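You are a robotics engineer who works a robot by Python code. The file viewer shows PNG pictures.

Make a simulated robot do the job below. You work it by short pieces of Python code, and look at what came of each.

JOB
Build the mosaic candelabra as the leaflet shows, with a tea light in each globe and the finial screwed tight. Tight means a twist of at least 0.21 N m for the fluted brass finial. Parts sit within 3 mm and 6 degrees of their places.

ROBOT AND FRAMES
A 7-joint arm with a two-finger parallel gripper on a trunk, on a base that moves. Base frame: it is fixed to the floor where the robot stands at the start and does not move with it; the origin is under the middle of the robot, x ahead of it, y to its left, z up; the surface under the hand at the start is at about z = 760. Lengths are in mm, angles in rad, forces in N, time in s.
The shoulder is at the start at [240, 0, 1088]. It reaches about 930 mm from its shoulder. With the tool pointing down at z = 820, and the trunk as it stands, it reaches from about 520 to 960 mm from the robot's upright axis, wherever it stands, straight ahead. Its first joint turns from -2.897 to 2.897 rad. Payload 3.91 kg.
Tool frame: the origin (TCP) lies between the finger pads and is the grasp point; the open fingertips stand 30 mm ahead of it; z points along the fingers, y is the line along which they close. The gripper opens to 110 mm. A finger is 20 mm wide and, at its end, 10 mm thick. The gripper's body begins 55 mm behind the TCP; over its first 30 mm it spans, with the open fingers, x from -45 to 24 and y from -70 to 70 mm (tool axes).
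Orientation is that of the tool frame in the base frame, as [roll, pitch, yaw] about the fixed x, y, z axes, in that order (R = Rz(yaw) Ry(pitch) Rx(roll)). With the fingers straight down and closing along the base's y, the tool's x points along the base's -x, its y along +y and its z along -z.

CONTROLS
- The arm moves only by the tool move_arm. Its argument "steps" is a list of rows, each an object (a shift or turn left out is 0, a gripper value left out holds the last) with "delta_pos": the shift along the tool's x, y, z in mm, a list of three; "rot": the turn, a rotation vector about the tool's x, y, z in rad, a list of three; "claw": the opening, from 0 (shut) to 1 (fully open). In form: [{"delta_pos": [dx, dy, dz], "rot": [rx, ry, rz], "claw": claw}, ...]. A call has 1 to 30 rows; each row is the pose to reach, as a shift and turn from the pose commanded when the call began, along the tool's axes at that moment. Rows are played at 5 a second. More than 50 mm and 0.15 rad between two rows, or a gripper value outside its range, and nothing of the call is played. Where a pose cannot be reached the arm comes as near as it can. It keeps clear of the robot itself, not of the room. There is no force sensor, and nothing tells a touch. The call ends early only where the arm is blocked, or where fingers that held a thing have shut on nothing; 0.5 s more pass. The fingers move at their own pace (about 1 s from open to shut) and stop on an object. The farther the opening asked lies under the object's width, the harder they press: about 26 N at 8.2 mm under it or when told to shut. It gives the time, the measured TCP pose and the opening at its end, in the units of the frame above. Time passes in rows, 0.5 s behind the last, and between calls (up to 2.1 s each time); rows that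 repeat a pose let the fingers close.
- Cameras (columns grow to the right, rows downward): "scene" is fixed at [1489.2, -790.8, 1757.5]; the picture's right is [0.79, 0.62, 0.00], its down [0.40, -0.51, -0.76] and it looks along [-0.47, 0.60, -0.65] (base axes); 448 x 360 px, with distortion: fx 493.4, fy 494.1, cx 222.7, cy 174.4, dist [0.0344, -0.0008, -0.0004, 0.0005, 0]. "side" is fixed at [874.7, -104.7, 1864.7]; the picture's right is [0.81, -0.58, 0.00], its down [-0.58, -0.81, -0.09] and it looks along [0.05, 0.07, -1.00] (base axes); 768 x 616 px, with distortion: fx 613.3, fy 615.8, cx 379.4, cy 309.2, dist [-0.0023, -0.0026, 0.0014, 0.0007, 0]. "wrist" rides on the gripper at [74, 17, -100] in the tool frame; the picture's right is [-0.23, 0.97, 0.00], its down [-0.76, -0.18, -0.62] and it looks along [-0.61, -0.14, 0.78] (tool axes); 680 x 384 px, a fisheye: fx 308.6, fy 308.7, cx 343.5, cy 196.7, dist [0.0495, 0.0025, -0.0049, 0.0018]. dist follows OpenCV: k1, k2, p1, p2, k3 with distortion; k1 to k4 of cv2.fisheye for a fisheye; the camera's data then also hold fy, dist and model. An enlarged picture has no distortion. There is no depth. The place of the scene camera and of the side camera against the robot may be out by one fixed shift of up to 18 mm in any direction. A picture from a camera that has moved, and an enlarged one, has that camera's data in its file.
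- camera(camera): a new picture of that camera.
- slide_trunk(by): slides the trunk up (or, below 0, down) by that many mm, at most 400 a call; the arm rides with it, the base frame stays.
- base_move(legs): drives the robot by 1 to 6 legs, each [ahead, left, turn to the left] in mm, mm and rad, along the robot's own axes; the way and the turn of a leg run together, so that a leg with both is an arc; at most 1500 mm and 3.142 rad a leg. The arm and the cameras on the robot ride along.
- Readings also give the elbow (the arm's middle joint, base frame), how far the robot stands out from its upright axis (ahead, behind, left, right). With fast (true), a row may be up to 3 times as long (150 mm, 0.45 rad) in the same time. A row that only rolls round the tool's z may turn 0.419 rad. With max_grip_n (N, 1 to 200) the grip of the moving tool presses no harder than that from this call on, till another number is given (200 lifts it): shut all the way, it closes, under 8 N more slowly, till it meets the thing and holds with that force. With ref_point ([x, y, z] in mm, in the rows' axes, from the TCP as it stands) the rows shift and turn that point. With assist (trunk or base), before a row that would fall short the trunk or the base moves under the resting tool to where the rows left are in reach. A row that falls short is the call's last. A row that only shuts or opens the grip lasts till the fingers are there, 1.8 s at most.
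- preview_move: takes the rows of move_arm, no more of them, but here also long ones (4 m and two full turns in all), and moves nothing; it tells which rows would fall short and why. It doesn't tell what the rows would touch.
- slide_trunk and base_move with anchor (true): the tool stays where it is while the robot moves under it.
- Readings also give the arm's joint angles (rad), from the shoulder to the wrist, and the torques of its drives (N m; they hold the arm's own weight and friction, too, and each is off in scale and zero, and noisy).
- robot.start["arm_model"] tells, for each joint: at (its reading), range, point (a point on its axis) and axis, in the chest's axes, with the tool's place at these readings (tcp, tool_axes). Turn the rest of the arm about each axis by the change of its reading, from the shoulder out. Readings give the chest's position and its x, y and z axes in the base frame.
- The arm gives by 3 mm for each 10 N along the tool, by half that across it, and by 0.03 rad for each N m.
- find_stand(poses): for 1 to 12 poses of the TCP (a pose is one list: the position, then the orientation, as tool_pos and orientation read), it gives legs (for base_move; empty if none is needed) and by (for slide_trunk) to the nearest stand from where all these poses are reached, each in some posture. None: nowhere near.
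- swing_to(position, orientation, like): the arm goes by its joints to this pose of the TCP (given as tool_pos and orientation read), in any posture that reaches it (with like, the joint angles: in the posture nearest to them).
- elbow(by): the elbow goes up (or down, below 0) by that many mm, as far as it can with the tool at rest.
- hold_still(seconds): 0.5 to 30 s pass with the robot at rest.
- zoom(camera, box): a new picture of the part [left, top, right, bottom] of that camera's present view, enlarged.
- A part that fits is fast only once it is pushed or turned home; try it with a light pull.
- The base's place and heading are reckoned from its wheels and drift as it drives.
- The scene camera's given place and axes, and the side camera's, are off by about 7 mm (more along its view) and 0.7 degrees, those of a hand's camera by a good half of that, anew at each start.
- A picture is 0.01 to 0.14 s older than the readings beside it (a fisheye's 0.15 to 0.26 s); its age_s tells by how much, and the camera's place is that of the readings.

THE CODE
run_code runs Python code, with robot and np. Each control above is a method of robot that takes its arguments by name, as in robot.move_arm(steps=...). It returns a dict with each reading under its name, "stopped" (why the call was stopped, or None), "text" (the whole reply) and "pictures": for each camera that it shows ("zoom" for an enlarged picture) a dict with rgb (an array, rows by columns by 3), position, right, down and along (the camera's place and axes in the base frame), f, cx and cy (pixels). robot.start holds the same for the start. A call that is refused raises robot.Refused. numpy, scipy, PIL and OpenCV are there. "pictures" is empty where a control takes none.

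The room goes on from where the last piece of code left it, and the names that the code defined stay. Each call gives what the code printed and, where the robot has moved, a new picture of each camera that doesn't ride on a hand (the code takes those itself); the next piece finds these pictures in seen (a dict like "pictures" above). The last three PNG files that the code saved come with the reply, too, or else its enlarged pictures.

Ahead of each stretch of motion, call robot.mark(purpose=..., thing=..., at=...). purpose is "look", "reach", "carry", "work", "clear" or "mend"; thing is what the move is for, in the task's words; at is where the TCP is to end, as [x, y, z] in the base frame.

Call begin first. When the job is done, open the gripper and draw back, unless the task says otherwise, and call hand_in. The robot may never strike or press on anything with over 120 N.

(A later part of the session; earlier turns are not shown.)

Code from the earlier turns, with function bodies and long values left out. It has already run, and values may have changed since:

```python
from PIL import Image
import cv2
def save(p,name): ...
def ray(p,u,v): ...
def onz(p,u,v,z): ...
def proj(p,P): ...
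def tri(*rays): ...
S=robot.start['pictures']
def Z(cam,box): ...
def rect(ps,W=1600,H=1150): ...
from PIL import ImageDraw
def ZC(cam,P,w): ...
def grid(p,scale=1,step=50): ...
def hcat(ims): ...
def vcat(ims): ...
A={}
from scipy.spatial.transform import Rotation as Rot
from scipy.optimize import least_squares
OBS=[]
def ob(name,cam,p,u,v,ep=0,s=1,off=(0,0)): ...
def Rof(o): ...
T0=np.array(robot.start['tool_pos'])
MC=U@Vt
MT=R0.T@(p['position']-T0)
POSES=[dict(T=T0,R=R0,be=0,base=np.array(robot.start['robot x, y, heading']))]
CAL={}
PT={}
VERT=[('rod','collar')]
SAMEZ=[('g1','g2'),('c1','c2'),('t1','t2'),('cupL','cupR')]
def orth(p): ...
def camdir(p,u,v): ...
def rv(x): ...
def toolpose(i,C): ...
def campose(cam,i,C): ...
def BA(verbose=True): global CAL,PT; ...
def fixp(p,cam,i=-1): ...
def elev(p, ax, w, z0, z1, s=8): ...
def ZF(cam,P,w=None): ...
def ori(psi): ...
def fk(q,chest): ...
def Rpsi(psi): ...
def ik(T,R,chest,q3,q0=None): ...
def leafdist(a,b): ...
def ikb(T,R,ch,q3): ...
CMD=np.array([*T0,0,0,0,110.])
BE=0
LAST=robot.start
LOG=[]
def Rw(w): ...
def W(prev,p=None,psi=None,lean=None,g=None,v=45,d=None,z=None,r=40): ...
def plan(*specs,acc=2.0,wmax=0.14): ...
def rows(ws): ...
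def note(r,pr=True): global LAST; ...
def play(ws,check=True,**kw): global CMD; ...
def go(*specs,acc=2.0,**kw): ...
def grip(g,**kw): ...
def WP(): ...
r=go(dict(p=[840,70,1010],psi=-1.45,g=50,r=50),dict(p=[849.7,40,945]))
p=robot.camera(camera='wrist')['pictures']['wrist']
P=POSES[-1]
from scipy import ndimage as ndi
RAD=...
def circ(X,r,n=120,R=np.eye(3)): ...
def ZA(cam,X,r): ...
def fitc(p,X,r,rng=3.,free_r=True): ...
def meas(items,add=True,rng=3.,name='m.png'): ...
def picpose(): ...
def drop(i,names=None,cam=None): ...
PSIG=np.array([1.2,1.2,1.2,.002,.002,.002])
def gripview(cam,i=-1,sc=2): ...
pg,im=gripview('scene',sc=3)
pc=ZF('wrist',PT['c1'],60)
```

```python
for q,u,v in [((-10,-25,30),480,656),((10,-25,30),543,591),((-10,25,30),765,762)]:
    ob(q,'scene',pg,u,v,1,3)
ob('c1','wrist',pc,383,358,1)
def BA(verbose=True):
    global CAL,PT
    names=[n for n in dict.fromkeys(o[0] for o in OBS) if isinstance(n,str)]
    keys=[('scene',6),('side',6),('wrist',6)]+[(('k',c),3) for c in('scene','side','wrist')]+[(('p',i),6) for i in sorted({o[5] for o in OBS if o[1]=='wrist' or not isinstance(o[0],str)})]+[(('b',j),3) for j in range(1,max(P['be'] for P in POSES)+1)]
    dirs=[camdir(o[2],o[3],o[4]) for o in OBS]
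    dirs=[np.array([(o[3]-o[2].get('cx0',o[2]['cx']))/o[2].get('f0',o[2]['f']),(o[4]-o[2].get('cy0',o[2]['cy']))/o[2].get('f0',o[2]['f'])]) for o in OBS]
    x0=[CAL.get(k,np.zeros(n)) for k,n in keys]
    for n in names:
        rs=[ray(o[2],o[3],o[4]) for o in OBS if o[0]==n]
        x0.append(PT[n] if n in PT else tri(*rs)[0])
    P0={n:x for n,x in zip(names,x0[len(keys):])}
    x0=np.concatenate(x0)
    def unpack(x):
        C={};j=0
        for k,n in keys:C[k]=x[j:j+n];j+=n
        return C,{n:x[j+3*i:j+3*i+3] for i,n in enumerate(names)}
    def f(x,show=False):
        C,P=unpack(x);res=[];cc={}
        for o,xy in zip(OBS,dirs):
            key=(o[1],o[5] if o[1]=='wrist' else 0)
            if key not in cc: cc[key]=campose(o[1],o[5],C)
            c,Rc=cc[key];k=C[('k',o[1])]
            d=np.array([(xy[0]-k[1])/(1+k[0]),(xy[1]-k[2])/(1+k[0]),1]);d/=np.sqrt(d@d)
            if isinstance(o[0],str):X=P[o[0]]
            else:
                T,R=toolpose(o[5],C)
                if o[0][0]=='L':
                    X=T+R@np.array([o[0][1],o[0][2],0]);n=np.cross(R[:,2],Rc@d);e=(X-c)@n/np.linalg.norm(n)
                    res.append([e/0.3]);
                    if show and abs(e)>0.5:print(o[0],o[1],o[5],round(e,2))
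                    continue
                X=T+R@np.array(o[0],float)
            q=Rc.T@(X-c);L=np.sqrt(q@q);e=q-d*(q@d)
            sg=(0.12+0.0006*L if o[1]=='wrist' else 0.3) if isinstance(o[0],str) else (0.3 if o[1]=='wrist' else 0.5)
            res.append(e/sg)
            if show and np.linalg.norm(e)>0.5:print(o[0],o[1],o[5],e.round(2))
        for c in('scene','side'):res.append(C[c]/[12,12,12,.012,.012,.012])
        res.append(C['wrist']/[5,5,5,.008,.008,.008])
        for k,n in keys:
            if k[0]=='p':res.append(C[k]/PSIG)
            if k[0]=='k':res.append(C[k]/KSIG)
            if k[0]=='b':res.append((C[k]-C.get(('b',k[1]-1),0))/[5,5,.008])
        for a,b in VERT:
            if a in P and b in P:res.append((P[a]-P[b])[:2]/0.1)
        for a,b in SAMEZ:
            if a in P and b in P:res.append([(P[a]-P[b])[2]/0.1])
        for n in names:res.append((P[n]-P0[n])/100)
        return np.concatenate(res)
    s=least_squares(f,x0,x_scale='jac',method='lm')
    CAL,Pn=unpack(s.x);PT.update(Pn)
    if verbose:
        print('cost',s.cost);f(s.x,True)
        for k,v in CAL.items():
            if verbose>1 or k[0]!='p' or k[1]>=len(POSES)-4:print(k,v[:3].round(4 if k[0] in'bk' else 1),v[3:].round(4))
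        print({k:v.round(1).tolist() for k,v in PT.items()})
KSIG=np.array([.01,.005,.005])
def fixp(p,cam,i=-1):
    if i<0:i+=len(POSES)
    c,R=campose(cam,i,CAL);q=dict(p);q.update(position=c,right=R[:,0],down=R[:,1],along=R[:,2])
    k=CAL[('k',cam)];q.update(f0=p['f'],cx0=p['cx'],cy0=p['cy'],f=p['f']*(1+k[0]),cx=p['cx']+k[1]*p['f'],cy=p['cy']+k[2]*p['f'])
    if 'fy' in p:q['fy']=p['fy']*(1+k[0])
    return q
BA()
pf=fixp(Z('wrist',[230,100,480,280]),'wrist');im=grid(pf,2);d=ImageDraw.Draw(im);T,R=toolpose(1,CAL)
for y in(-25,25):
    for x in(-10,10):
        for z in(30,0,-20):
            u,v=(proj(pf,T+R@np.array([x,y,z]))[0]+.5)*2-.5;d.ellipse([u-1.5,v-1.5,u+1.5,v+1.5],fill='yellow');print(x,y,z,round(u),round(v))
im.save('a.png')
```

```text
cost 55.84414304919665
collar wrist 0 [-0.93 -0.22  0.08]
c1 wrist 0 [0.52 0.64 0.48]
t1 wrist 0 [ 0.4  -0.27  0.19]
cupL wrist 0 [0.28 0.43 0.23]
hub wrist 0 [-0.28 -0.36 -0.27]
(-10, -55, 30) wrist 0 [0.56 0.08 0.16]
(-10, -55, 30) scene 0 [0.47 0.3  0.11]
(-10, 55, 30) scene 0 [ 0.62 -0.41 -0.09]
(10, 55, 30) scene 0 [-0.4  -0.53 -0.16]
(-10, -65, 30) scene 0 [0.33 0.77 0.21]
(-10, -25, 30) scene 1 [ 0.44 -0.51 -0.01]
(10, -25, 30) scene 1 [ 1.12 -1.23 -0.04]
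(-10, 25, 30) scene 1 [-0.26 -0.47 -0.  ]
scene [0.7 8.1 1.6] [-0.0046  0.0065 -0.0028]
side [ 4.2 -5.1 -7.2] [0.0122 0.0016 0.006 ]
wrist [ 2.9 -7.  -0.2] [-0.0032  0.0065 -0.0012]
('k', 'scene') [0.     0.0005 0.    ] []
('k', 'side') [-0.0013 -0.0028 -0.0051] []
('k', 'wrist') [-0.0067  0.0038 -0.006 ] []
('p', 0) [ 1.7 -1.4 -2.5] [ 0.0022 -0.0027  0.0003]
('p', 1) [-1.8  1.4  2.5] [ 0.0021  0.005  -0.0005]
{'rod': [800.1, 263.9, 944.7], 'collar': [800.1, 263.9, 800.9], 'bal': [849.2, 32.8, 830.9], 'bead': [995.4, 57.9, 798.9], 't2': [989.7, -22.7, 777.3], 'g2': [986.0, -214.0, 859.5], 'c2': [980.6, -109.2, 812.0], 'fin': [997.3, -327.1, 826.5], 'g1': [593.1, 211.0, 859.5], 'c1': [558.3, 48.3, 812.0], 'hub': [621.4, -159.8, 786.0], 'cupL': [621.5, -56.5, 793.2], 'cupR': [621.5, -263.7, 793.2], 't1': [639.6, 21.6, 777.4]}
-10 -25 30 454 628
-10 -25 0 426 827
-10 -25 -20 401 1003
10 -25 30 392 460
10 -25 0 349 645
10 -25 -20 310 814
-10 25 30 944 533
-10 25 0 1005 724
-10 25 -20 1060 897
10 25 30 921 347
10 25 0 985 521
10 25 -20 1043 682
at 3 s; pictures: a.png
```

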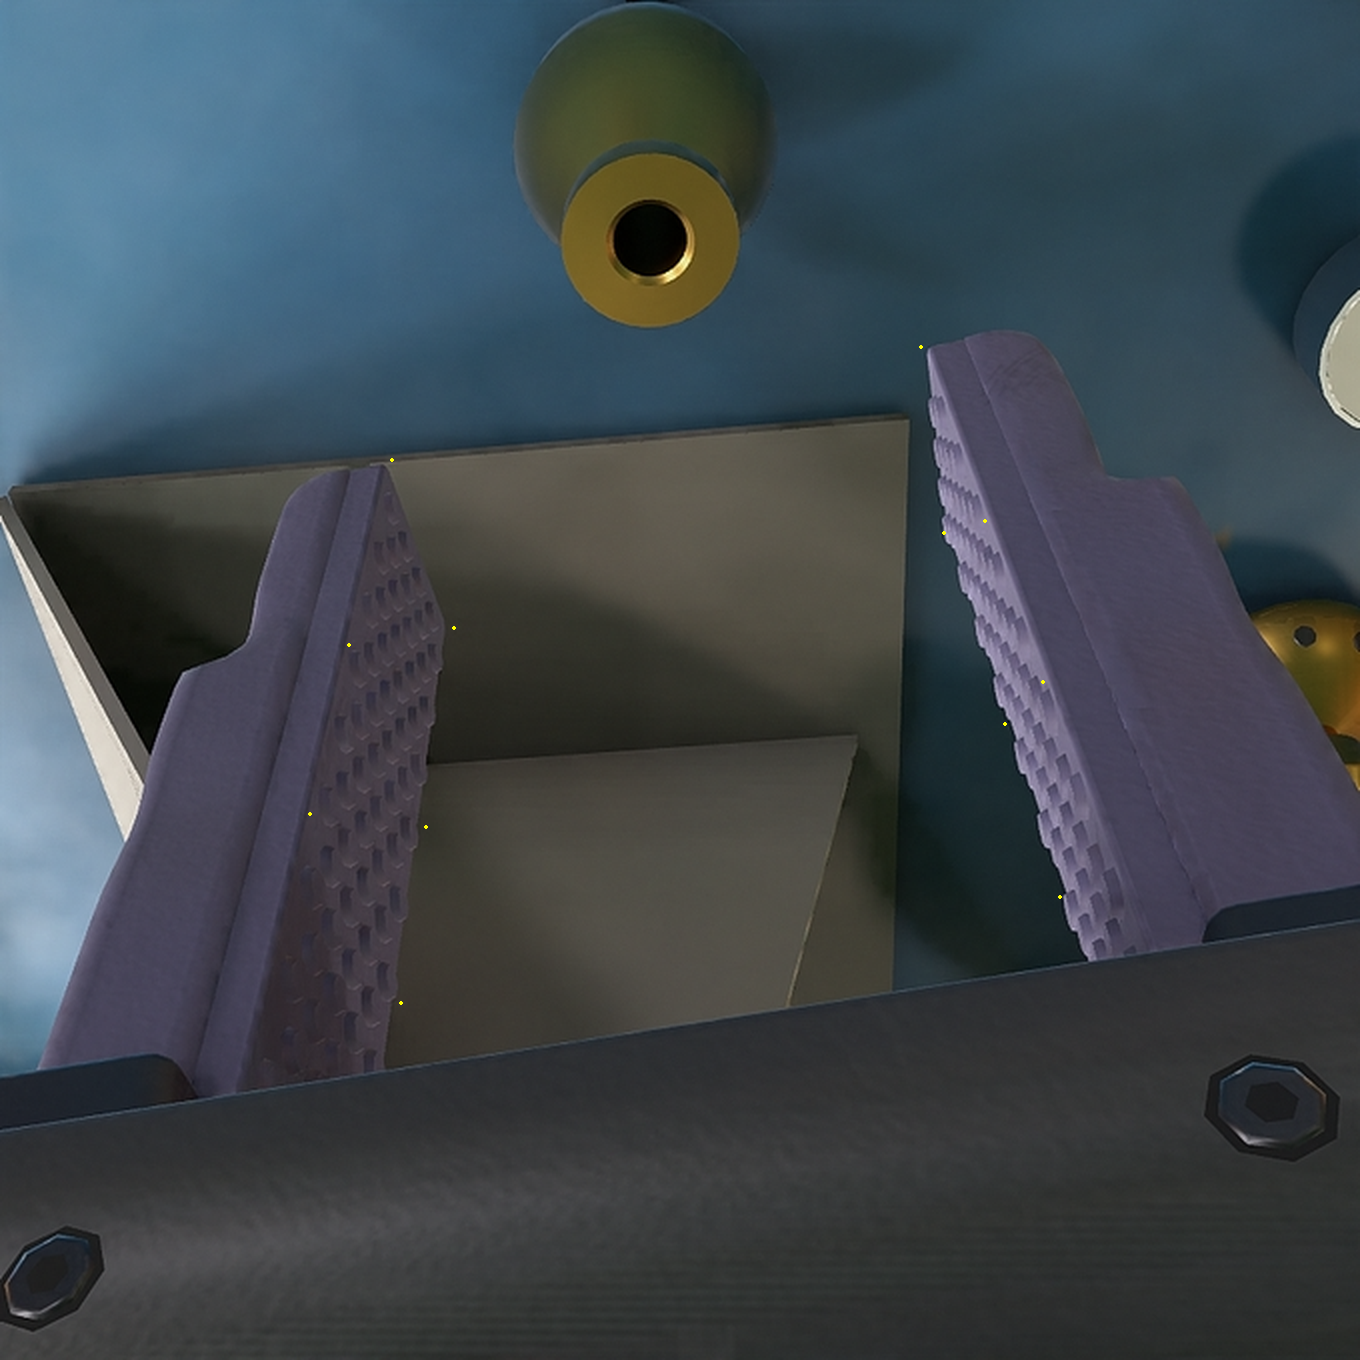

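```python
for q,u,v in [((10,-25,30),385,463),((-10,-25,30),445,627),((10,25,30),927,348),(('L',10,-25),243,1090),(('L',10,25),1143,950)]:
    ob(q,'wrist',pf,u,v,1,2)
def adj(q):
    if isinstance(q,str):return q
    j=2 if q[0]=='L' else 1;q=list(q)
    if abs(q[j]) in(25,55):q[j]+=0.7*np.sign(q[j])
    return tuple(q)
OBS[:]=[(adj(o[0]),)+o[1:] for o in OBS if o[0]!=(-10,-65,30)]
PSIG=np.array([3,3,3,.004,.004,.004]);KSIG=np.array([.003,.002,.002])
BA()
ns=('bal','bead','t2','g2','hub','cupL','cupR','collar')
drop(0,ns,'side');drop(0,ns,'scene');drop(0,('t1',),'side')
meas([(c,n) for c in('side','scene') for n in ns]+[('side','t1')],rng=1.5)
BA()
```

```text
cost 37.512267887848694
c1 side 0 [-0.38  0.3  -0.17]
collar wrist 0 [-0.89 -0.2   0.07]
c1 wrist 0 [0.39 0.56 0.38]
hub wrist 0 [-0.31 -0.36 -0.3 ]
(-10, np.float64(-55.7), 30) scene 0 [-0.08  0.88  0.2 ]
(-10, np.float64(55.7), 30) scene 0 [ 0.95 -0.28 -0.05]
(-10, np.float64(-55.7), 30) side 0 [0.43 0.36 0.25]
(-10, np.float64(-25.7), 30) scene 1 [-0.1  -0.52 -0.02]
(10, np.float64(-25.7), 30) scene 1 [ 0.56 -1.25 -0.05]
scene [0.  6.6 2.5] [-0.0046  0.0063 -0.0031]
side [ 3.7 -8.4 -5.8] [0.0107 0.0019 0.0052]
wrist [ 4.1 -6.7 -2.3] [-0.0017  0.0021  0.0006]
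('k', 'scene') [ 0.0004 -0.0002  0.0002] []
('k', 'side') [-0.0003 -0.0004 -0.001 ] []
('k', 'wrist') [-0.0006  0.0021 -0.0006] []
('p', 0) [ 1.6 -1.2 -2.4] [ 0.002  -0.0046 -0.0006]
('p', 1) [-1.8  1.3  2.6] [ 0.0033  0.0058 -0.0001]
{'rod': [800.3, 263.8, 945.2], 'collar': [800.3, 263.8, 801.5], 'bal': [849.2, 33.0, 831.1], 'bead': [995.4, 58.0, 799.2], 't2': [989.6, -22.5, 777.6], 'g2': [985.7, -214.3, 859.8], 'c2': [980.4, -109.2, 812.3], 'fin': [997.0, -327.4, 826.8], 'g1': [593.2, 211.2, 859.8], 'c1': [558.1, 48.7, 812.3], 'hub': [621.0, -159.5, 786.0], 'cupL': [621.1, -56.2, 793.3], 'cupR': [620.9, -263.6, 793.3], 't1': [639.4, 22.0, 777.6]}
cost 57.23500896452146
c1 side 0 [-0.43  0.47 -0.21]
collar wrist 0 [-0.83 -0.36  0.08]
c1 wrist 0 [0.4  0.62 0.4 ]
cupL wrist 0 [0.4  0.7  0.35]
hub wrist 0 [-0.21 -0.69 -0.22]
(-10, np.float64(-55.7), 30) scene 0 [0.13 0.73 0.18]
(-10, np.float64(55.7), 30) scene 0 [ 0.99 -0.31 -0.05]
(-10, np.float64(-55.7), 30) side 0 [0.56 0.51 0.33]
bal wrist 1 [-0.05  0.49  0.15]
bead wrist 1 [ 0.18 -0.43 -0.35]
cupL wrist 1 [-0.44 -0.17 -0.29]
(-10, np.float64(-25.7), 30) scene 1 [-0.15 -0.54 -0.02]
(10, np.float64(-25.7), 30) scene 1 [ 0.52 -1.3  -0.05]
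bal side 1 [-0.52 -0.89 -0.05]
bal scene 1 [-0.19  0.52 -0.01]
cupL scene 1 [-0.63  0.31 -0.1 ]
scene [0.9 6.3 0.9] [-0.0035  0.0074 -0.0031]
side [ 0.3 -3.9 -4.6] [ 0.0059 -0.0013  0.0051]
wrist [ 3.9 -6.7 -2.5] [-0.0016  0.0039  0.0006]
('k', 'scene') [-0.0006  0.0001 -0.0003] []
('k', 'side') [-0.0012 -0.0003 -0.0004] []
('k', 'wrist') [-0.0005  0.0022 -0.0002] []
('p', 0) [ 1.3 -0.8 -2.5] [ 0.0017 -0.0048  0.0006]
('p', 1) [-1.3  0.6  2.7] [ 0.0059  0.0064 -0.0012]
{'rod': [800.0, 264.5, 944.5], 'collar': [800.0, 264.5, 800.2], 'bal': [849.5, 32.1, 830.7], 'bead': [995.8, 58.0, 799.1], 't2': [989.9, -22.7, 777.0], 'g2': [985.8, -214.2, 859.4], 'c2': [980.7, -109.3, 811.9], 'fin': [997.5, -328.0, 826.7], 'g1': [592.9, 211.6, 859.3], 'c1': [557.8, 48.8, 811.9], 'hub': [620.8, -159.8, 785.0], 'cupL': [621.1, -55.7, 793.2], 'cupR': [620.6, -263.7, 793.2], 't1': [639.0, 22.0, 777.0]}
at 3 s; pictures: m.png
```

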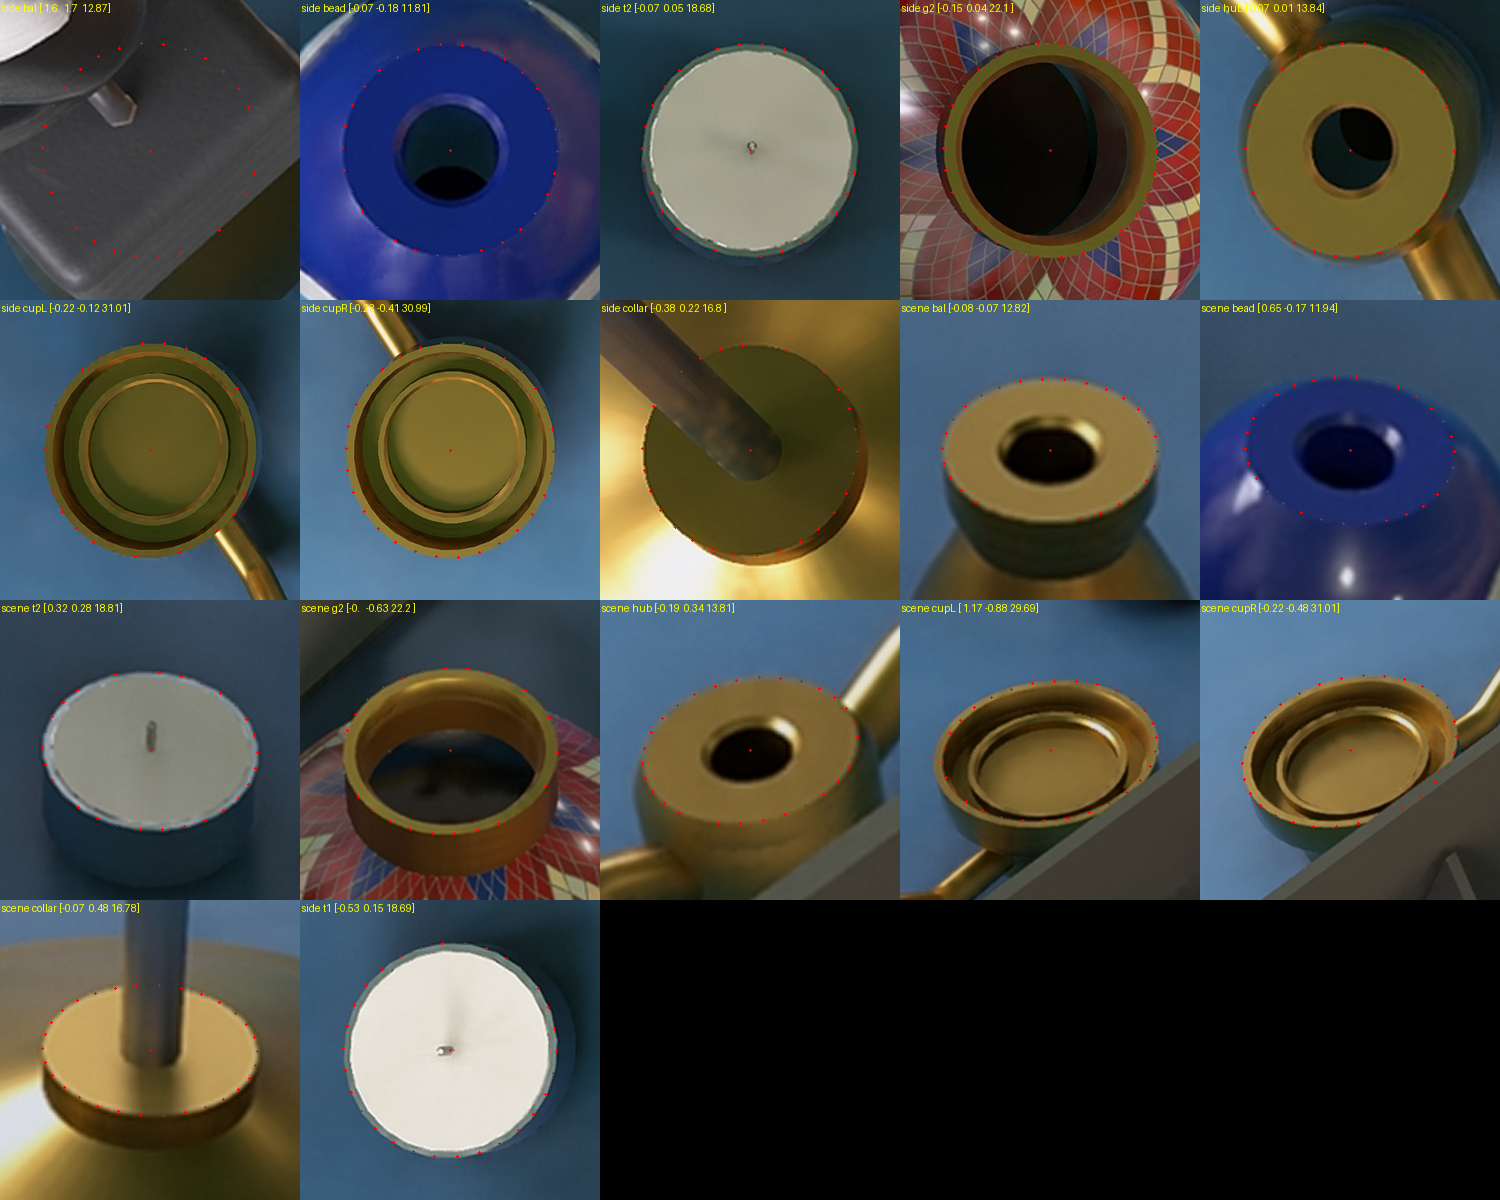

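```python
drop(1,('bal',),'side');ob('bal','side',A['sd_bal'],898,475,0,1,(768,0))
drop(1,('cupL',),'scene');ob('cupL','scene',A['sc_arm'],1502,160,0,2,(896,0))
# refit the start pictures
ts=[]
for n,k,c in [('collar','w_base','wrist'),('g1','w_g1','wrist'),('t1','w_c1','wrist'),('cupL','w_c1','wrist'),('hub','w_arm','wrist'),('cupR','w_arm','wrist'),('g1','sd_g1','side'),('g1','sc_g1','scene'),('bal','sd_bal','side')]:
    RAD['collar']=16.9
    p=fixp(A[k],c,0);cc,x,t=fitc(p,PT[n],RAD[n],1.5);old=[o for o in OBS if o[0]==n and o[1]==c and o[5]==0][0];print(n,k,cc.round(1),old[3:5],x.round(2));ts.append(t)
    drop(0,(n,),c);ob(n,c,p,*cc,0)
vcat([hcat(ts[i:i+5]) for i in range(0,len(ts),5)]).save('m.png')
OB0=list(OBS)
def setw(hw,rec):
    def a(q):
        if isinstance(q,str):return q
        j=1 if q[0]=='L' else 0;q=list(q);q[j]=float(hw*np.sign(q[j]));q[j+1]=float(np.sign(q[j+1])*(abs(q[j+1])-.7+rec));return tuple(q)
    OBS[:]=[(a(o[0]),)+o[1:] for o in OB0]
for hw,rec in[(9.7,.7),(9.3,.7),(9.5,.4),(9.5,.7)]:
    setw(hw,rec);print('==',hw,rec);BA()
```

```text
collar w_base [349.4 397.6] (350.0, 396.0) [ 0.67  0.8  16.91]
g1 w_g1 [322.6 479.9] (323.0, 476.0) [-0.18  0.54 22.31]
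t1 w_c1 [487.9 481.5] (486.5, 480.0) [ 0.26  0.85 18.06]
cupL w_c1 [227.8 507.6] (227.0, 504.0) [-0.4   0.47 31.04]
hub w_arm [371.2 369. ] (372.0, 368.0) [ 0.07  1.13 13.73]
cupR w_arm [159.8 423.3] (158.0, 421.0) [ 1.    1.21 30.96]
g1 sd_g1 [190.3 140.4] (191.0, 141.0) [-0.21 -0.3  22.16]
g1 sc_g1 [313.8  61. ] (311.75, 60.75) [ 1.3   0.27 21.02]
bal sd_bal [129.5 475.1] (130.0, 475.0) [-1.38 -0.72 12.77]
== 9.7 0.7
cost 44.01778900615637
c1 side 0 [-0.6   0.38 -0.26]
c1 wrist 0 [0.4  0.91 0.47]
(-9.7, 55.7, 30) wrist 0 [-0.24 -0.58  0.01]
(-9.7, -55.7, 30) scene 0 [-0.04  0.84  0.2 ]
(-9.7, 55.7, 30) scene 0 [ 1.   -0.32 -0.06]
(-9.7, -55.7, 30) side 0 [0.25 0.57 0.16]
(-9.7, -25.7, 30) scene 1 [-0.01 -0.66 -0.02]
(9.7, -25.7, 30) scene 1 [ 0.32 -1.07 -0.04]
(-9.7, 25.7, 30) scene 1 [ 0.57 -0.22 -0.02]
collar wrist 0 [-0.92 -0.25  0.08]
g1 scene 0 [-0.7  -0.21 -0.06]
scene [-0.2  6.2 -0.5] [-0.0031  0.0074 -0.0039]
side [ 1.9 -6.5 -5.2] [0.0081 0.0011 0.0042]
wrist [ 3.8 -6.6 -2.4] [-0.0014  0.0037  0.002 ]
('k', 'scene') [0.0002 0.0003 0.0001] []
('k', 'side') [ 0.0002 -0.0006 -0.    ] []
('k', 'wrist') [-0.0009  0.002  -0.0004] []
('p', 0) [ 1.8 -1.  -2.3] [ 0.003  -0.0044 -0.0006]
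('p', 1) [-2.   1.1  2.6] [0.0034 0.0056 0.0003]
{'rod': [800.2, 263.6, 945.3], 'collar': [800.2, 263.7, 801.4], 'bal': [849.0, 32.9, 831.3], 'bead': [995.3, 57.8, 799.4], 't2': [989.4, -22.8, 777.5], 'g2': [985.2, -214.2, 860.1], 'c2': [980.2, -109.4, 812.3], 'fin': [996.8, -327.6, 827.0], 'g1': [593.8, 211.6, 860.1], 'c1': [557.9, 49.0, 812.3], 'hub': [620.8, -159.4, 785.7], 'cupL': [621.1, -55.9, 793.6], 'cupR': [620.6, -263.1, 793.6], 't1': [639.2, 22.1, 777.5]}
== 9.3 0.7
cost 54.34630472620124
c1 side 0 [-0.59  0.38 -0.25]
c1 wrist 0 [0.39 0.91 0.46]
(9.3, -55.7, 30) wrist 0 [0.24 0.5  0.14]
(9.3, 55.7, 30) wrist 0 [-0.15  0.44  0.19]
(-9.3, 55.7, 30) wrist 0 [-0.22 -0.99 -0.06]
(-9.3, -55.7, 30) scene 0 [-0.18  0.82  0.18]
(-9.3, 55.7, 30) scene 0 [ 0.78 -0.42 -0.09]
(9.3, 55.7, 30) scene 0 [ 0.81 -0.14 -0.01]
(-9.3, -55.7, 30) side 0 [0.22 0.63 0.14]
(-9.3, -25.7, 30) scene 1 [ 0.14 -0.79 -0.02]
(9.3, -25.7, 30) scene 1 [ 0.05 -0.78 -0.03]
(-9.3, 25.7, 30) scene 1 [ 0.75 -0.38 -0.02]
(9.3, -25.7, 30) wrist 1 [0.29 0.44 0.12]
collar wrist 0 [-0.9  -0.2   0.07]
g1 scene 0 [-0.71 -0.22 -0.07]
scene [-1.3  6.2 -0.7] [-0.0032  0.0074 -0.0046]
side [ 1.4 -6.7 -5.5] [0.0083 0.001  0.0035]
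wrist [ 3.5 -6.5 -2.3] [-0.0012  0.0046  0.0028]
('k', 'scene') [0.0002 0.0003 0.0001] []
('k', 'side') [ 0.0003 -0.0006 -0.    ] []
('k', 'wrist') [-0.0016  0.0022 -0.0001] []
('p', 0) [ 2.2 -1.  -2.3] [ 0.0032 -0.0047 -0.0002]
('p', 1) [-2.2  1.   2.7] [0.0031 0.0055 0.0005]
{'rod': [800.2, 263.6, 945.2], 'collar': [800.2, 263.7, 801.4], 'bal': [848.8, 32.9, 831.4], 'bead': [995.0, 57.7, 799.5], 't2': [989.0, -22.8, 777.6], 'g2': [984.7, -214.2, 860.2], 'c2': [979.8, -109.4, 812.4], 'fin': [996.2, -327.5, 827.1], 'g1': [593.8, 211.7, 860.2], 'c1': [557.8, 49.2, 812.4], 'hub': [620.5, -159.2, 785.8], 'cupL': [620.9, -55.7, 793.7], 'cupR': [620.2, -262.8, 793.7], 't1': [639.0, 22.3, 777.6]}
== 9.5 0.4
cost 48.23418209804496
c1 side 0 [-0.59  0.38 -0.25]
c1 wrist 0 [0.37 0.91 0.45]
(-9.5, 55.4, 30) wrist 0 [-0.23 -0.72 -0.02]
(-9.5, -55.4, 30) scene 0 [-0.07  0.79  0.18]
(-9.5, 55.4, 30) scene 0 [ 0.88 -0.35 -0.07]
(9.5, 55.4, 30) scene 0 [ 0.55 -0.19 -0.03]
(-9.5, -55.4, 30) side 0 [0.24 0.58 0.15]
(-9.5, -25.4, 30) scene 1 [ 0.19 -0.7  -0.02]
(9.5, -25.4, 30) scene 1 [ 0.36 -0.94 -0.04]
(-9.5, 25.4, 30) scene 1 [ 0.46 -0.38 -0.02]
collar wrist 0 [-0.91 -0.22  0.07]
g1 scene 0 [-0.7  -0.22 -0.06]
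scene [-3.7 10.1 -3.4] [-0.0031  0.0074 -0.004 ]
side [ 1.1 -5.4 -8.9] [0.0081 0.0011 0.004 ]
wrist [ 3.2 -6.7 -1.5] [-0.0015  0.0043  0.0022]
('k', 'scene') [0.0006 0.0003 0.0001] []
('k', 'side') [ 0.0005 -0.0006 -0.    ] []
('k', 'wrist') [-0.0017  0.002  -0.0004] []
('p', 0) [ 2.8 -1.8 -2.4] [ 0.0029 -0.0047 -0.0005]
('p', 1) [-2.6  1.5  3.2] [0.0035 0.0058 0.0004]
{'rod': [799.8, 263.1, 945.5], 'collar': [799.8, 263.1, 802.3], 'bal': [848.3, 33.4, 832.1], 'bead': [993.9, 58.2, 800.4], 't2': [988.0, -22.0, 778.5], 'g2': [983.9, -212.5, 860.8], 'c2': [978.9, -108.2, 813.2], 'fin': [995.3, -325.4, 827.8], 'g1': [594.3, 211.3, 860.8], 'c1': [558.6, 49.4, 813.2], 'hub': [621.1, -158.0, 786.7], 'cupL': [621.5, -55.0, 794.6], 'cupR': [620.9, -261.2, 794.6], 't1': [639.4, 22.7, 778.5]}
== 9.5 0.7
cost 47.47222007931704
c1 side 0 [-0.6   0.38 -0.25]
c1 wrist 0 [0.39 0.91 0.47]
(-9.5, 55.7, 30) wrist 0 [-0.23 -0.79 -0.03]
(-9.5, -55.7, 30) scene 0 [-0.11  0.83  0.19]
(-9.5, 55.7, 30) scene 0 [ 0.89 -0.37 -0.07]
(9.5, 55.7, 30) scene 0 [ 0.62 -0.19 -0.03]
(-9.5, -55.7, 30) side 0 [0.24 0.6  0.15]
(-9.5, -25.7, 30) scene 1 [ 0.06 -0.73 -0.02]
(9.5, -25.7, 30) scene 1 [ 0.19 -0.92 -0.04]
(-9.5, 25.7, 30) scene 1 [ 0.66 -0.3  -0.02]
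collar wrist 0 [-0.91 -0.23  0.07]
g1 scene 0 [-0.71 -0.22 -0.06]
scene [-0.7  6.2 -0.6] [-0.0031  0.0074 -0.0042]
side [ 1.7 -6.6 -5.3] [0.0082 0.0011 0.0038]
wrist [ 3.6 -6.6 -2.3] [-0.0013  0.0042  0.0024]
('k', 'scene') [0.0002 0.0003 0.0001] []
('k', 'side') [ 0.0003 -0.0006 -0.    ] []
('k', 'wrist') [-0.0012  0.0021 -0.0003] []
('p', 0) [ 2.  -1.  -2.3] [ 0.0031 -0.0045 -0.0004]
('p', 1) [-2.1  1.   2.7] [0.0032 0.0055 0.0004]
{'rod': [800.2, 263.6, 945.2], 'collar': [800.2, 263.7, 801.4], 'bal': [848.9, 32.9, 831.3], 'bead': [995.1, 57.8, 799.5], 't2': [989.2, -22.8, 777.5], 'g2': [985.0, -214.2, 860.2], 'c2': [980.0, -109.4, 812.4], 'fin': [996.5, -327.5, 827.1], 'g1': [593.8, 211.6, 860.1], 'c1': [557.9, 49.1, 812.4], 'hub': [620.6, -159.3, 785.8], 'cupL': [621.0, -55.8, 793.7], 'cupR': [620.4, -262.9, 793.7], 't1': [639.1, 22.2, 777.5]}
at 3 s; pictures: m.png
```

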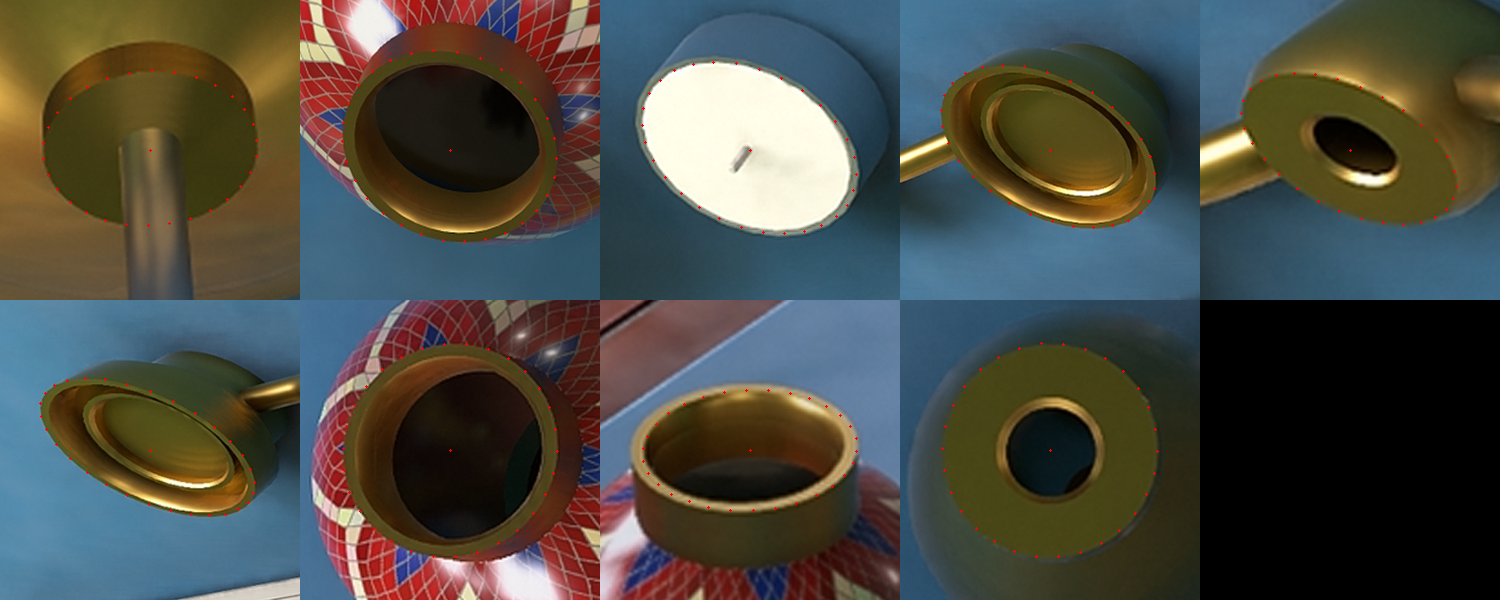

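```python
setw(10,.8);drop(0,('g1',),'scene');ob('g1','scene',A['sc_g1'],624,122,0,2);BA(0)
def off(i=-1):
    i%=len(POSES);return toolpose(i,CAL)[0]-POSES[i]['cmd'][:3]
print(off(),PT['bal'])
tgt=PT['bal']+[0,0,22.5]-off()
go(dict(p=tgt+[0,0,30],g=44),dict(p=tgt,v=25,g=40))
def toolpic(box):
    p=Z('wrist',box);q=fixp(p,'wrist');x=CAL['wrist'];R=rv(x[3:])@MC
    q.update(position=MT+x[:3],right=R[:,0],down=R[:,1],along=R[:,2]);return q
def intool(X,r,rng=4,name='a.png',w=None):
    q=dict(S['wrist']);x=CAL['wrist'];R=rv(x[3:])@MC;q.update(position=MT+x[:3],right=R[:,0],down=R[:,1],along=R[:,2])
    u,v=proj(q,X)[0];w=w or max(np.ptp(proj(q,circ(X,r+10)),axis=0).max()*1.3,100)
    p=toolpic([u-w/2,v-w/2,u+w/2,v+w/2]);c,x,t=fitc(p,X,r,rng)
    Y=np.array(X)+x[0]*p['right']+x[1]*p['down'];o=p['position']
    print('r',x[2].round(2),'by size',(o+(Y-o)*r/x[2]).round(2),'at z',onz(p,*c,X[2]).round(2),'at x=0',(o+(Y-o)*(0-o[0])/(Y-o)[0]).round(2))
    hcat([grid(p),t]).save(name);return p,c
intool([0,0,22.5],12.85)
meas([('wrist',n) for n in('bal','bead','t1','t2')],rng=4);BA()
print(off())
pg,im=gripview('scene',sc=2.5);im.save('b.png')
```

```text
[1.65096566 0.49292996 0.93078323] [849.2715673   32.92016299 831.0314114 ]
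5 rows
# 2 t 4.5 stop None pos [848.8, 33.3, 859.7] err [1.2 0.9 7.1] [-0.0039 -0.0091  0.0014] grip 40.2 
  q [-0.721, 1.543, 1.6, 1.33, -1.55, -1.525, 0.838] tq [-0.29, 14.45, -3.38, 0.5, 0.08, -0.34, 0.06] elbow [534.7, 211.7, 1078.3] chest [139.2, 0.4, 1088.0]
r 12.83 by size [-0.54  1.29 22.61] at z [-0.48  1.3  22.5 ] at x=0 [ 0.    1.37 21.72]
cost 153.24054159996174
c1 side 0 [-0.62  0.24 -0.24]
c1 wrist 0 [0.49 0.98 0.54]
(-10.0, -55.8, 30) scene 0 [-0.28  0.79  0.17]
(-10.0, 55.8, 30) scene 0 [ 1.2  -0.22 -0.03]
(-10.0, -55.8, 30) side 0 [0.2  0.44 0.12]
bal wrist 1 [-0.51 -0.48 -0.13]
bead wrist 1 [0.44 1.08 0.29]
t2 wrist 1 [ 0.64 -1.04 -0.58]
(-10.0, -25.8, 30) scene 1 [-0.29 -0.56 -0.02]
(10.0, -25.8, 30) scene 1 [ 0.43 -1.36 -0.05]
(-10.0, 25.8, 30) scene 1 [ 0.6   0.11 -0.01]
bead side 1 [0.57 0.9  0.08]
t2 side 1 [-0.07 -0.78 -0.02]
bead scene 1 [-1.05 -0.18  0.12]
t2 scene 1 [ 0.58 -0.13 -0.02]
collar wrist 0 [-0.62 -0.2   0.05]
bead wrist 2 [ 0.26 -1.67 -1.01]
t1 wrist 2 [ 0.3  -0.38  0.25]
t2 wrist 2 [-1.07  1.71  0.95]
scene [-1.4  9.  -3.5] [-0.002   0.0068 -0.0011]
side [ 1.4 -8.2 -7.6] [0.0107 0.0011 0.0066]
wrist [ 4.8 -6.7 -2.7] [-0.0042  0.001   0.0008]
('k', 'scene') [ 0.0007 -0.0006  0.0002] []
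('k', 'side') [ 0.001  -0.0015  0.    ] []
('k', 'wrist') [ 0.0035  0.0039 -0.0024] []
('p', 0) [ 1.6 -2.3 -2.7] [ 0.0008 -0.003   0.0007]
('p', 1) [-1.8  0.9  3.1] [0.0071 0.0062 0.0008]
('p', 2) [0.2 1.3 0.2] [-0.0084 -0.0091 -0.0031]
{'rod': [800.0, 262.7, 945.8], 'collar': [800.0, 262.7, 802.6], 'bal': [848.9, 33.2, 831.4], 'bead': [994.7, 56.9, 801.9], 't2': [989.7, -21.5, 778.4], 'g2': [985.4, -213.0, 860.8], 'c2': [980.2, -108.5, 812.9], 'fin': [997.2, -325.8, 827.5], 'g1': [593.9, 210.2, 860.7], 'c1': [559.0, 48.4, 812.9], 'hub': [622.3, -159.1, 786.3], 'cupL': [622.3, -56.0, 794.2], 'cupR': [622.4, -262.4, 794.2], 't1': [640.0, 21.7, 778.5]}
[1.34806935 2.20481041 7.32771713]
-10 -20.1 448.1 523.9
10 -20.1 502.7 465.8
-10 20.1 629.1 593.8
10 20.1 682.5 534.3
at 5 s; pictures: scene, side, a.png, m.png, b.png
```

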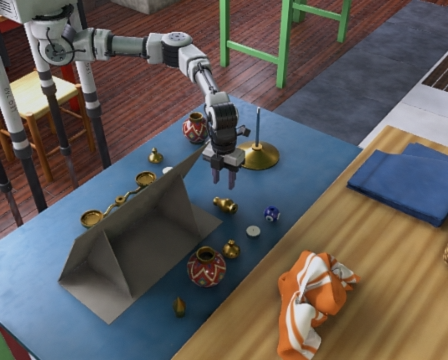

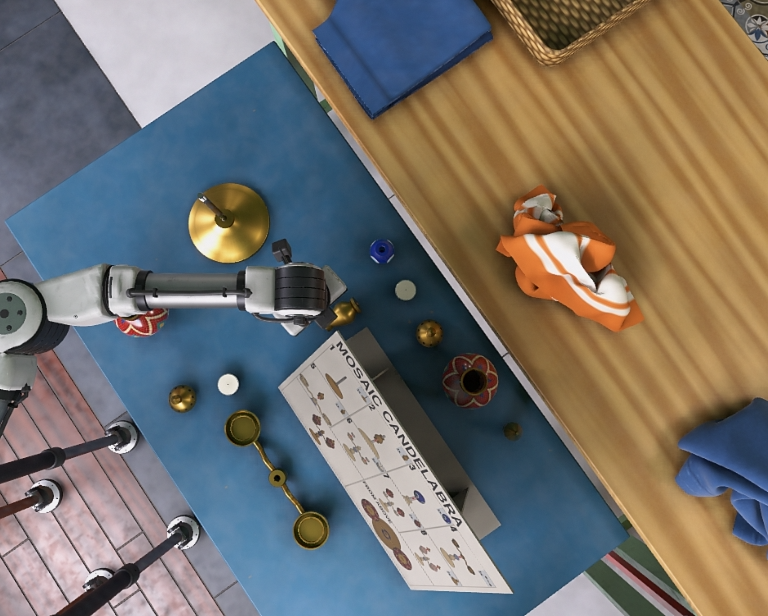

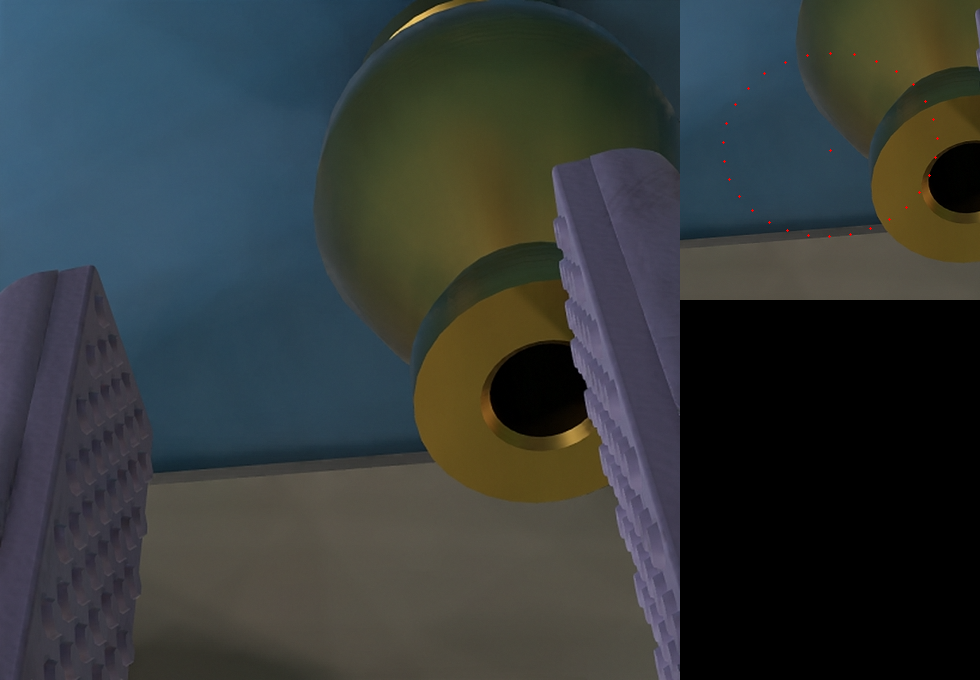

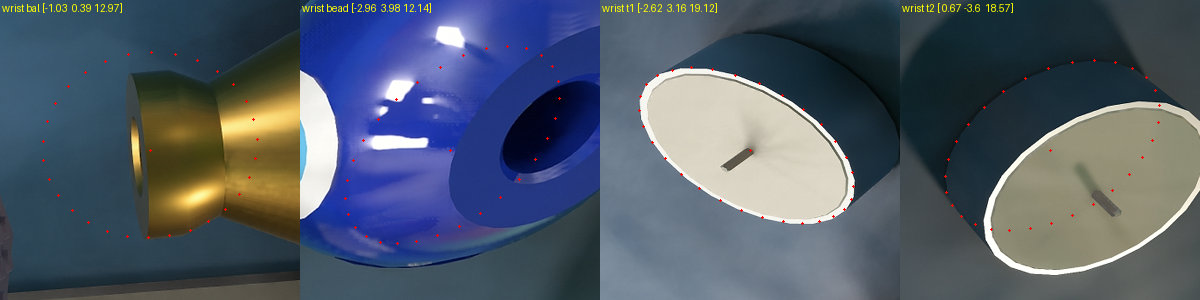

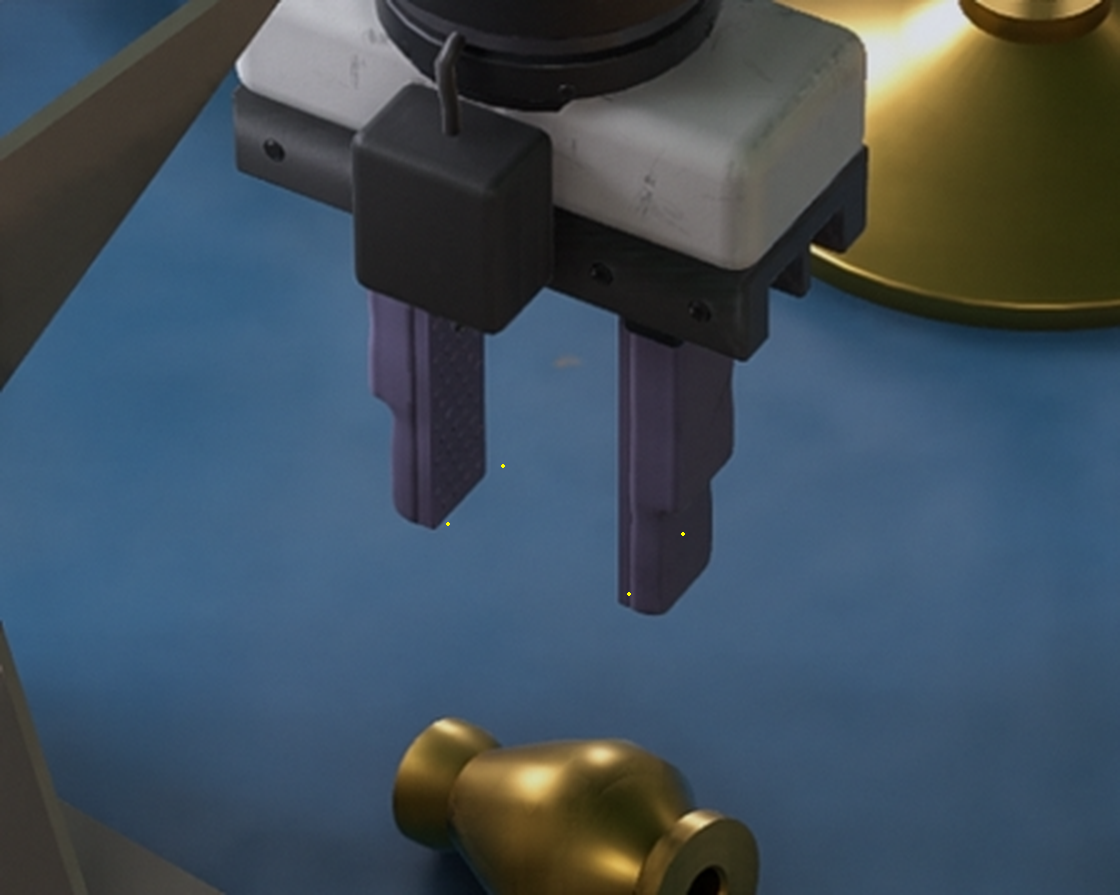

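```python
drop(2);CAL.pop(('p',2));BA(0)
first=np.array(Image.open('a.png'))[:,:680]
r=robot.hold_still(seconds=0.5);note(r);print(picpose()[0])
meas([('wrist',n) for n in('bead','t1','t2')],rng=6)
pa=ZF('scene',[872,28,785]);pb=ZF('side',[872,28,785]);pw=ZF('wrist',[872,28,785],170)
hcat([grid(pa,1.5),grid(pb),grid(pw)]).save('b.png')
# the earlier wrist picture against an upright baluster
q=dict(S['wrist']);x=CAL['wrist'];R=rv(x[3:])@MC;q.update(position=MT+x[:3],right=R[:,0],down=R[:,1],along=R[:,2])
X=[0,0,22.5];u,v=proj(q,X)[0];w=max(np.ptp(proj(q,circ(X,22.85)),axis=0).max()*1.3,100);p=toolpic([u-w/2,v-w/2,u+w/2,v+w/2]);p['rgb']=first
X=onz(p,538,391,30);c,x,t=fitc(p,X,12.85,2);print(X,x)
im=grid(p);d=ImageDraw.Draw(im)
for dz,rr in[(0,12.85),(41,21.3),(53,19.8),(66,16)]:
    for u,v in proj(p,circ(X+[0,0,dz],rr,60)):d.ellipse([u-1,v-1,u+1,v+1],fill='red')
im.save('c.png')
```

```text
# 3 t 5.5 stop None pos [850.2, 33.1, 852.9] err [2.6 0.7 0.3] [-0.006  -0.0001  0.0004] grip 39.8 
  q [-0.719, 1.538, 1.606, 1.325, -1.55, -1.527, 0.841] tq [0.99, 20.95, -8.34, 0.36, 0.05, 0.13, 0.11] elbow [535.5, 211.6, 1074.9] chest [139.9, -0.1, 1086.8]
[850.33622712  33.67389357 852.15653311]
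[-13.33358685  16.75349576  30.        ] [ 0.76430096  0.54325711 12.87435061]
at 6 s; pictures: scene, side, m.png, c.png
```

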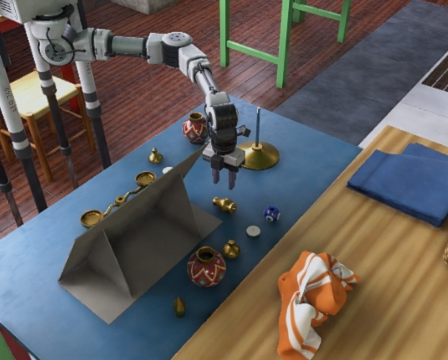

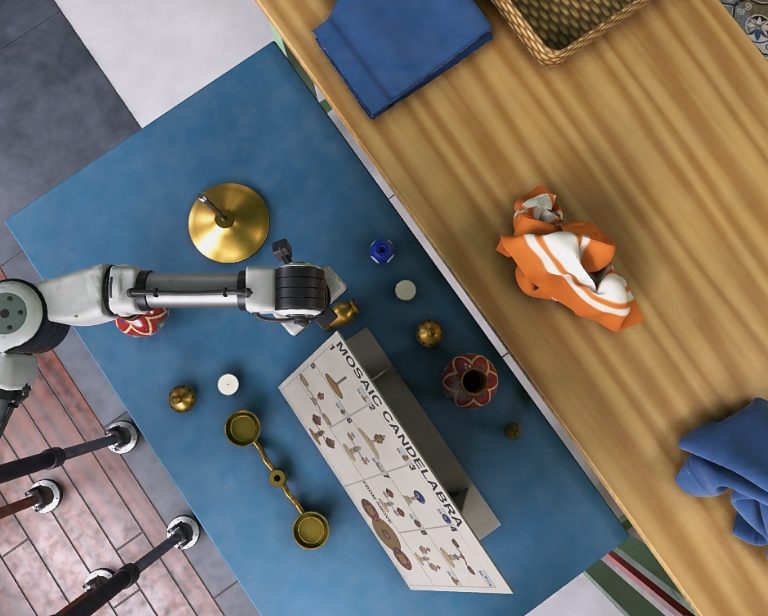

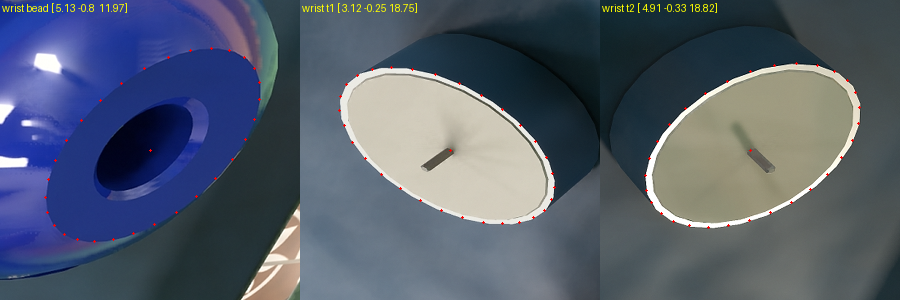

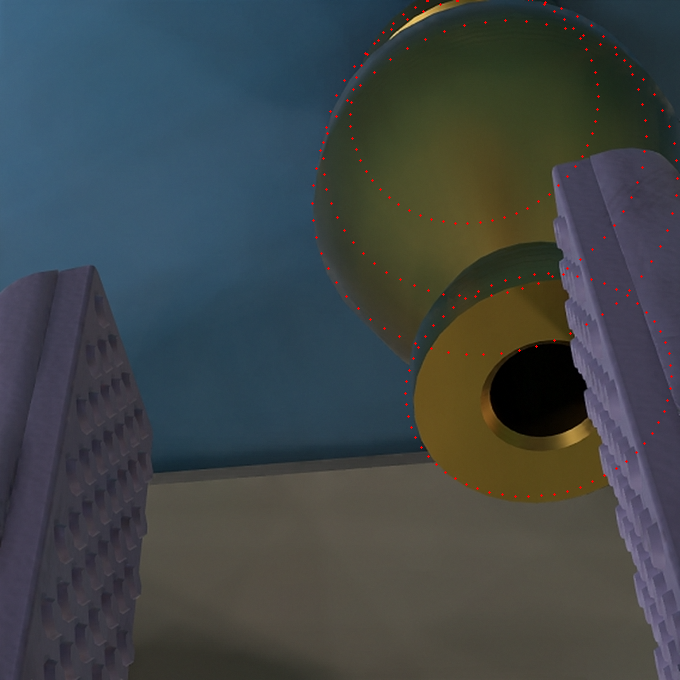

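```python
pg,im=gripview('scene',sc=2.5)
for q,u,v in [((-10,-20.8,30),434,530),((10,-20.8,30),486,474),((-10,20.8,30),618,602)]:
    ob(q,'scene',pg,u+0,v+0,3,2.5)
im.save('c.png');del OBS[-3:]
BA();print(off())
pa=ZF('scene',[872,28,785]);pb=ZF('side',[872,28,785]);pw=ZF('wrist',[872,28,785],170)
hcat([grid(pa,2),grid(pb)]).save('a.png');grid(pw,1.5).save('b.png')
```

```text
-10 -19.9 448.0 522.3
10 -19.9 501.8 463.5
-10 19.9 626.3 593.4
10 19.9 679.0 533.2
cost 39.57743942404662
c1 side 0 [-0.59  0.31 -0.24]
c1 wrist 0 [0.47 0.96 0.53]
(-10.0, -55.8, 30) scene 0 [-0.11  0.86  0.2 ]
(-10.0, 55.8, 30) scene 0 [ 0.99 -0.25 -0.04]
(-10.0, -55.8, 30) side 0 [0.37 0.36 0.22]
(-10.0, -25.8, 30) scene 1 [-0.19 -0.57 -0.02]
(10.0, -25.8, 30) scene 1 [ 0.45 -1.28 -0.05]
collar wrist 0 [-0.8  -0.23  0.07]
scene [2.5 5.6 0.8] [-0.0031  0.0071 -0.0029]
side [ 3.6 -7.3 -3.9] [0.0089 0.0007 0.0054]
wrist [ 4.2 -6.7 -2.7] [-0.0015  0.0032  0.0007]
('k', 'scene') [ 0.0001 -0.0001  0.0003] []
('k', 'side') [ 0.     -0.0005 -0.0004] []
('k', 'wrist') [-0.0002  0.002  -0.0006] []
('p', 0) [ 2.5 -0.9 -2.1] [ 0.0025 -0.0039 -0.0003]
('p', 1) [-0.4  1.2  2.8] [0.0033 0.0055 0.0005]
('p', 3) [-2.6 -0.2 -0.5] [ 0.0001  0.0007 -0.0005]
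{'rod': [801.5, 264.1, 945.3], 'collar': [801.5, 264.1, 801.3], 'bal': [850.6, 33.1, 831.2], 'bead': [997.1, 58.2, 799.4], 't2': [991.3, -22.6, 777.4], 'g2': [987.3, -214.3, 860.3], 'c2': [982.1, -109.4, 812.3], 'fin': [999.0, -327.8, 827.1], 'g1': [594.4, 211.4, 860.3], 'c1': [559.1, 48.7, 812.3], 'hub': [622.4, -159.9, 785.8], 'cupL': [622.6, -56.2, 793.7], 'cupR': [622.3, -263.7, 793.7], 't1': [640.5, 21.9, 777.5]}
[ 0.00143122  0.43230357 -0.21317191]
at 6 s; pictures: c.png, a.png, b.png
```

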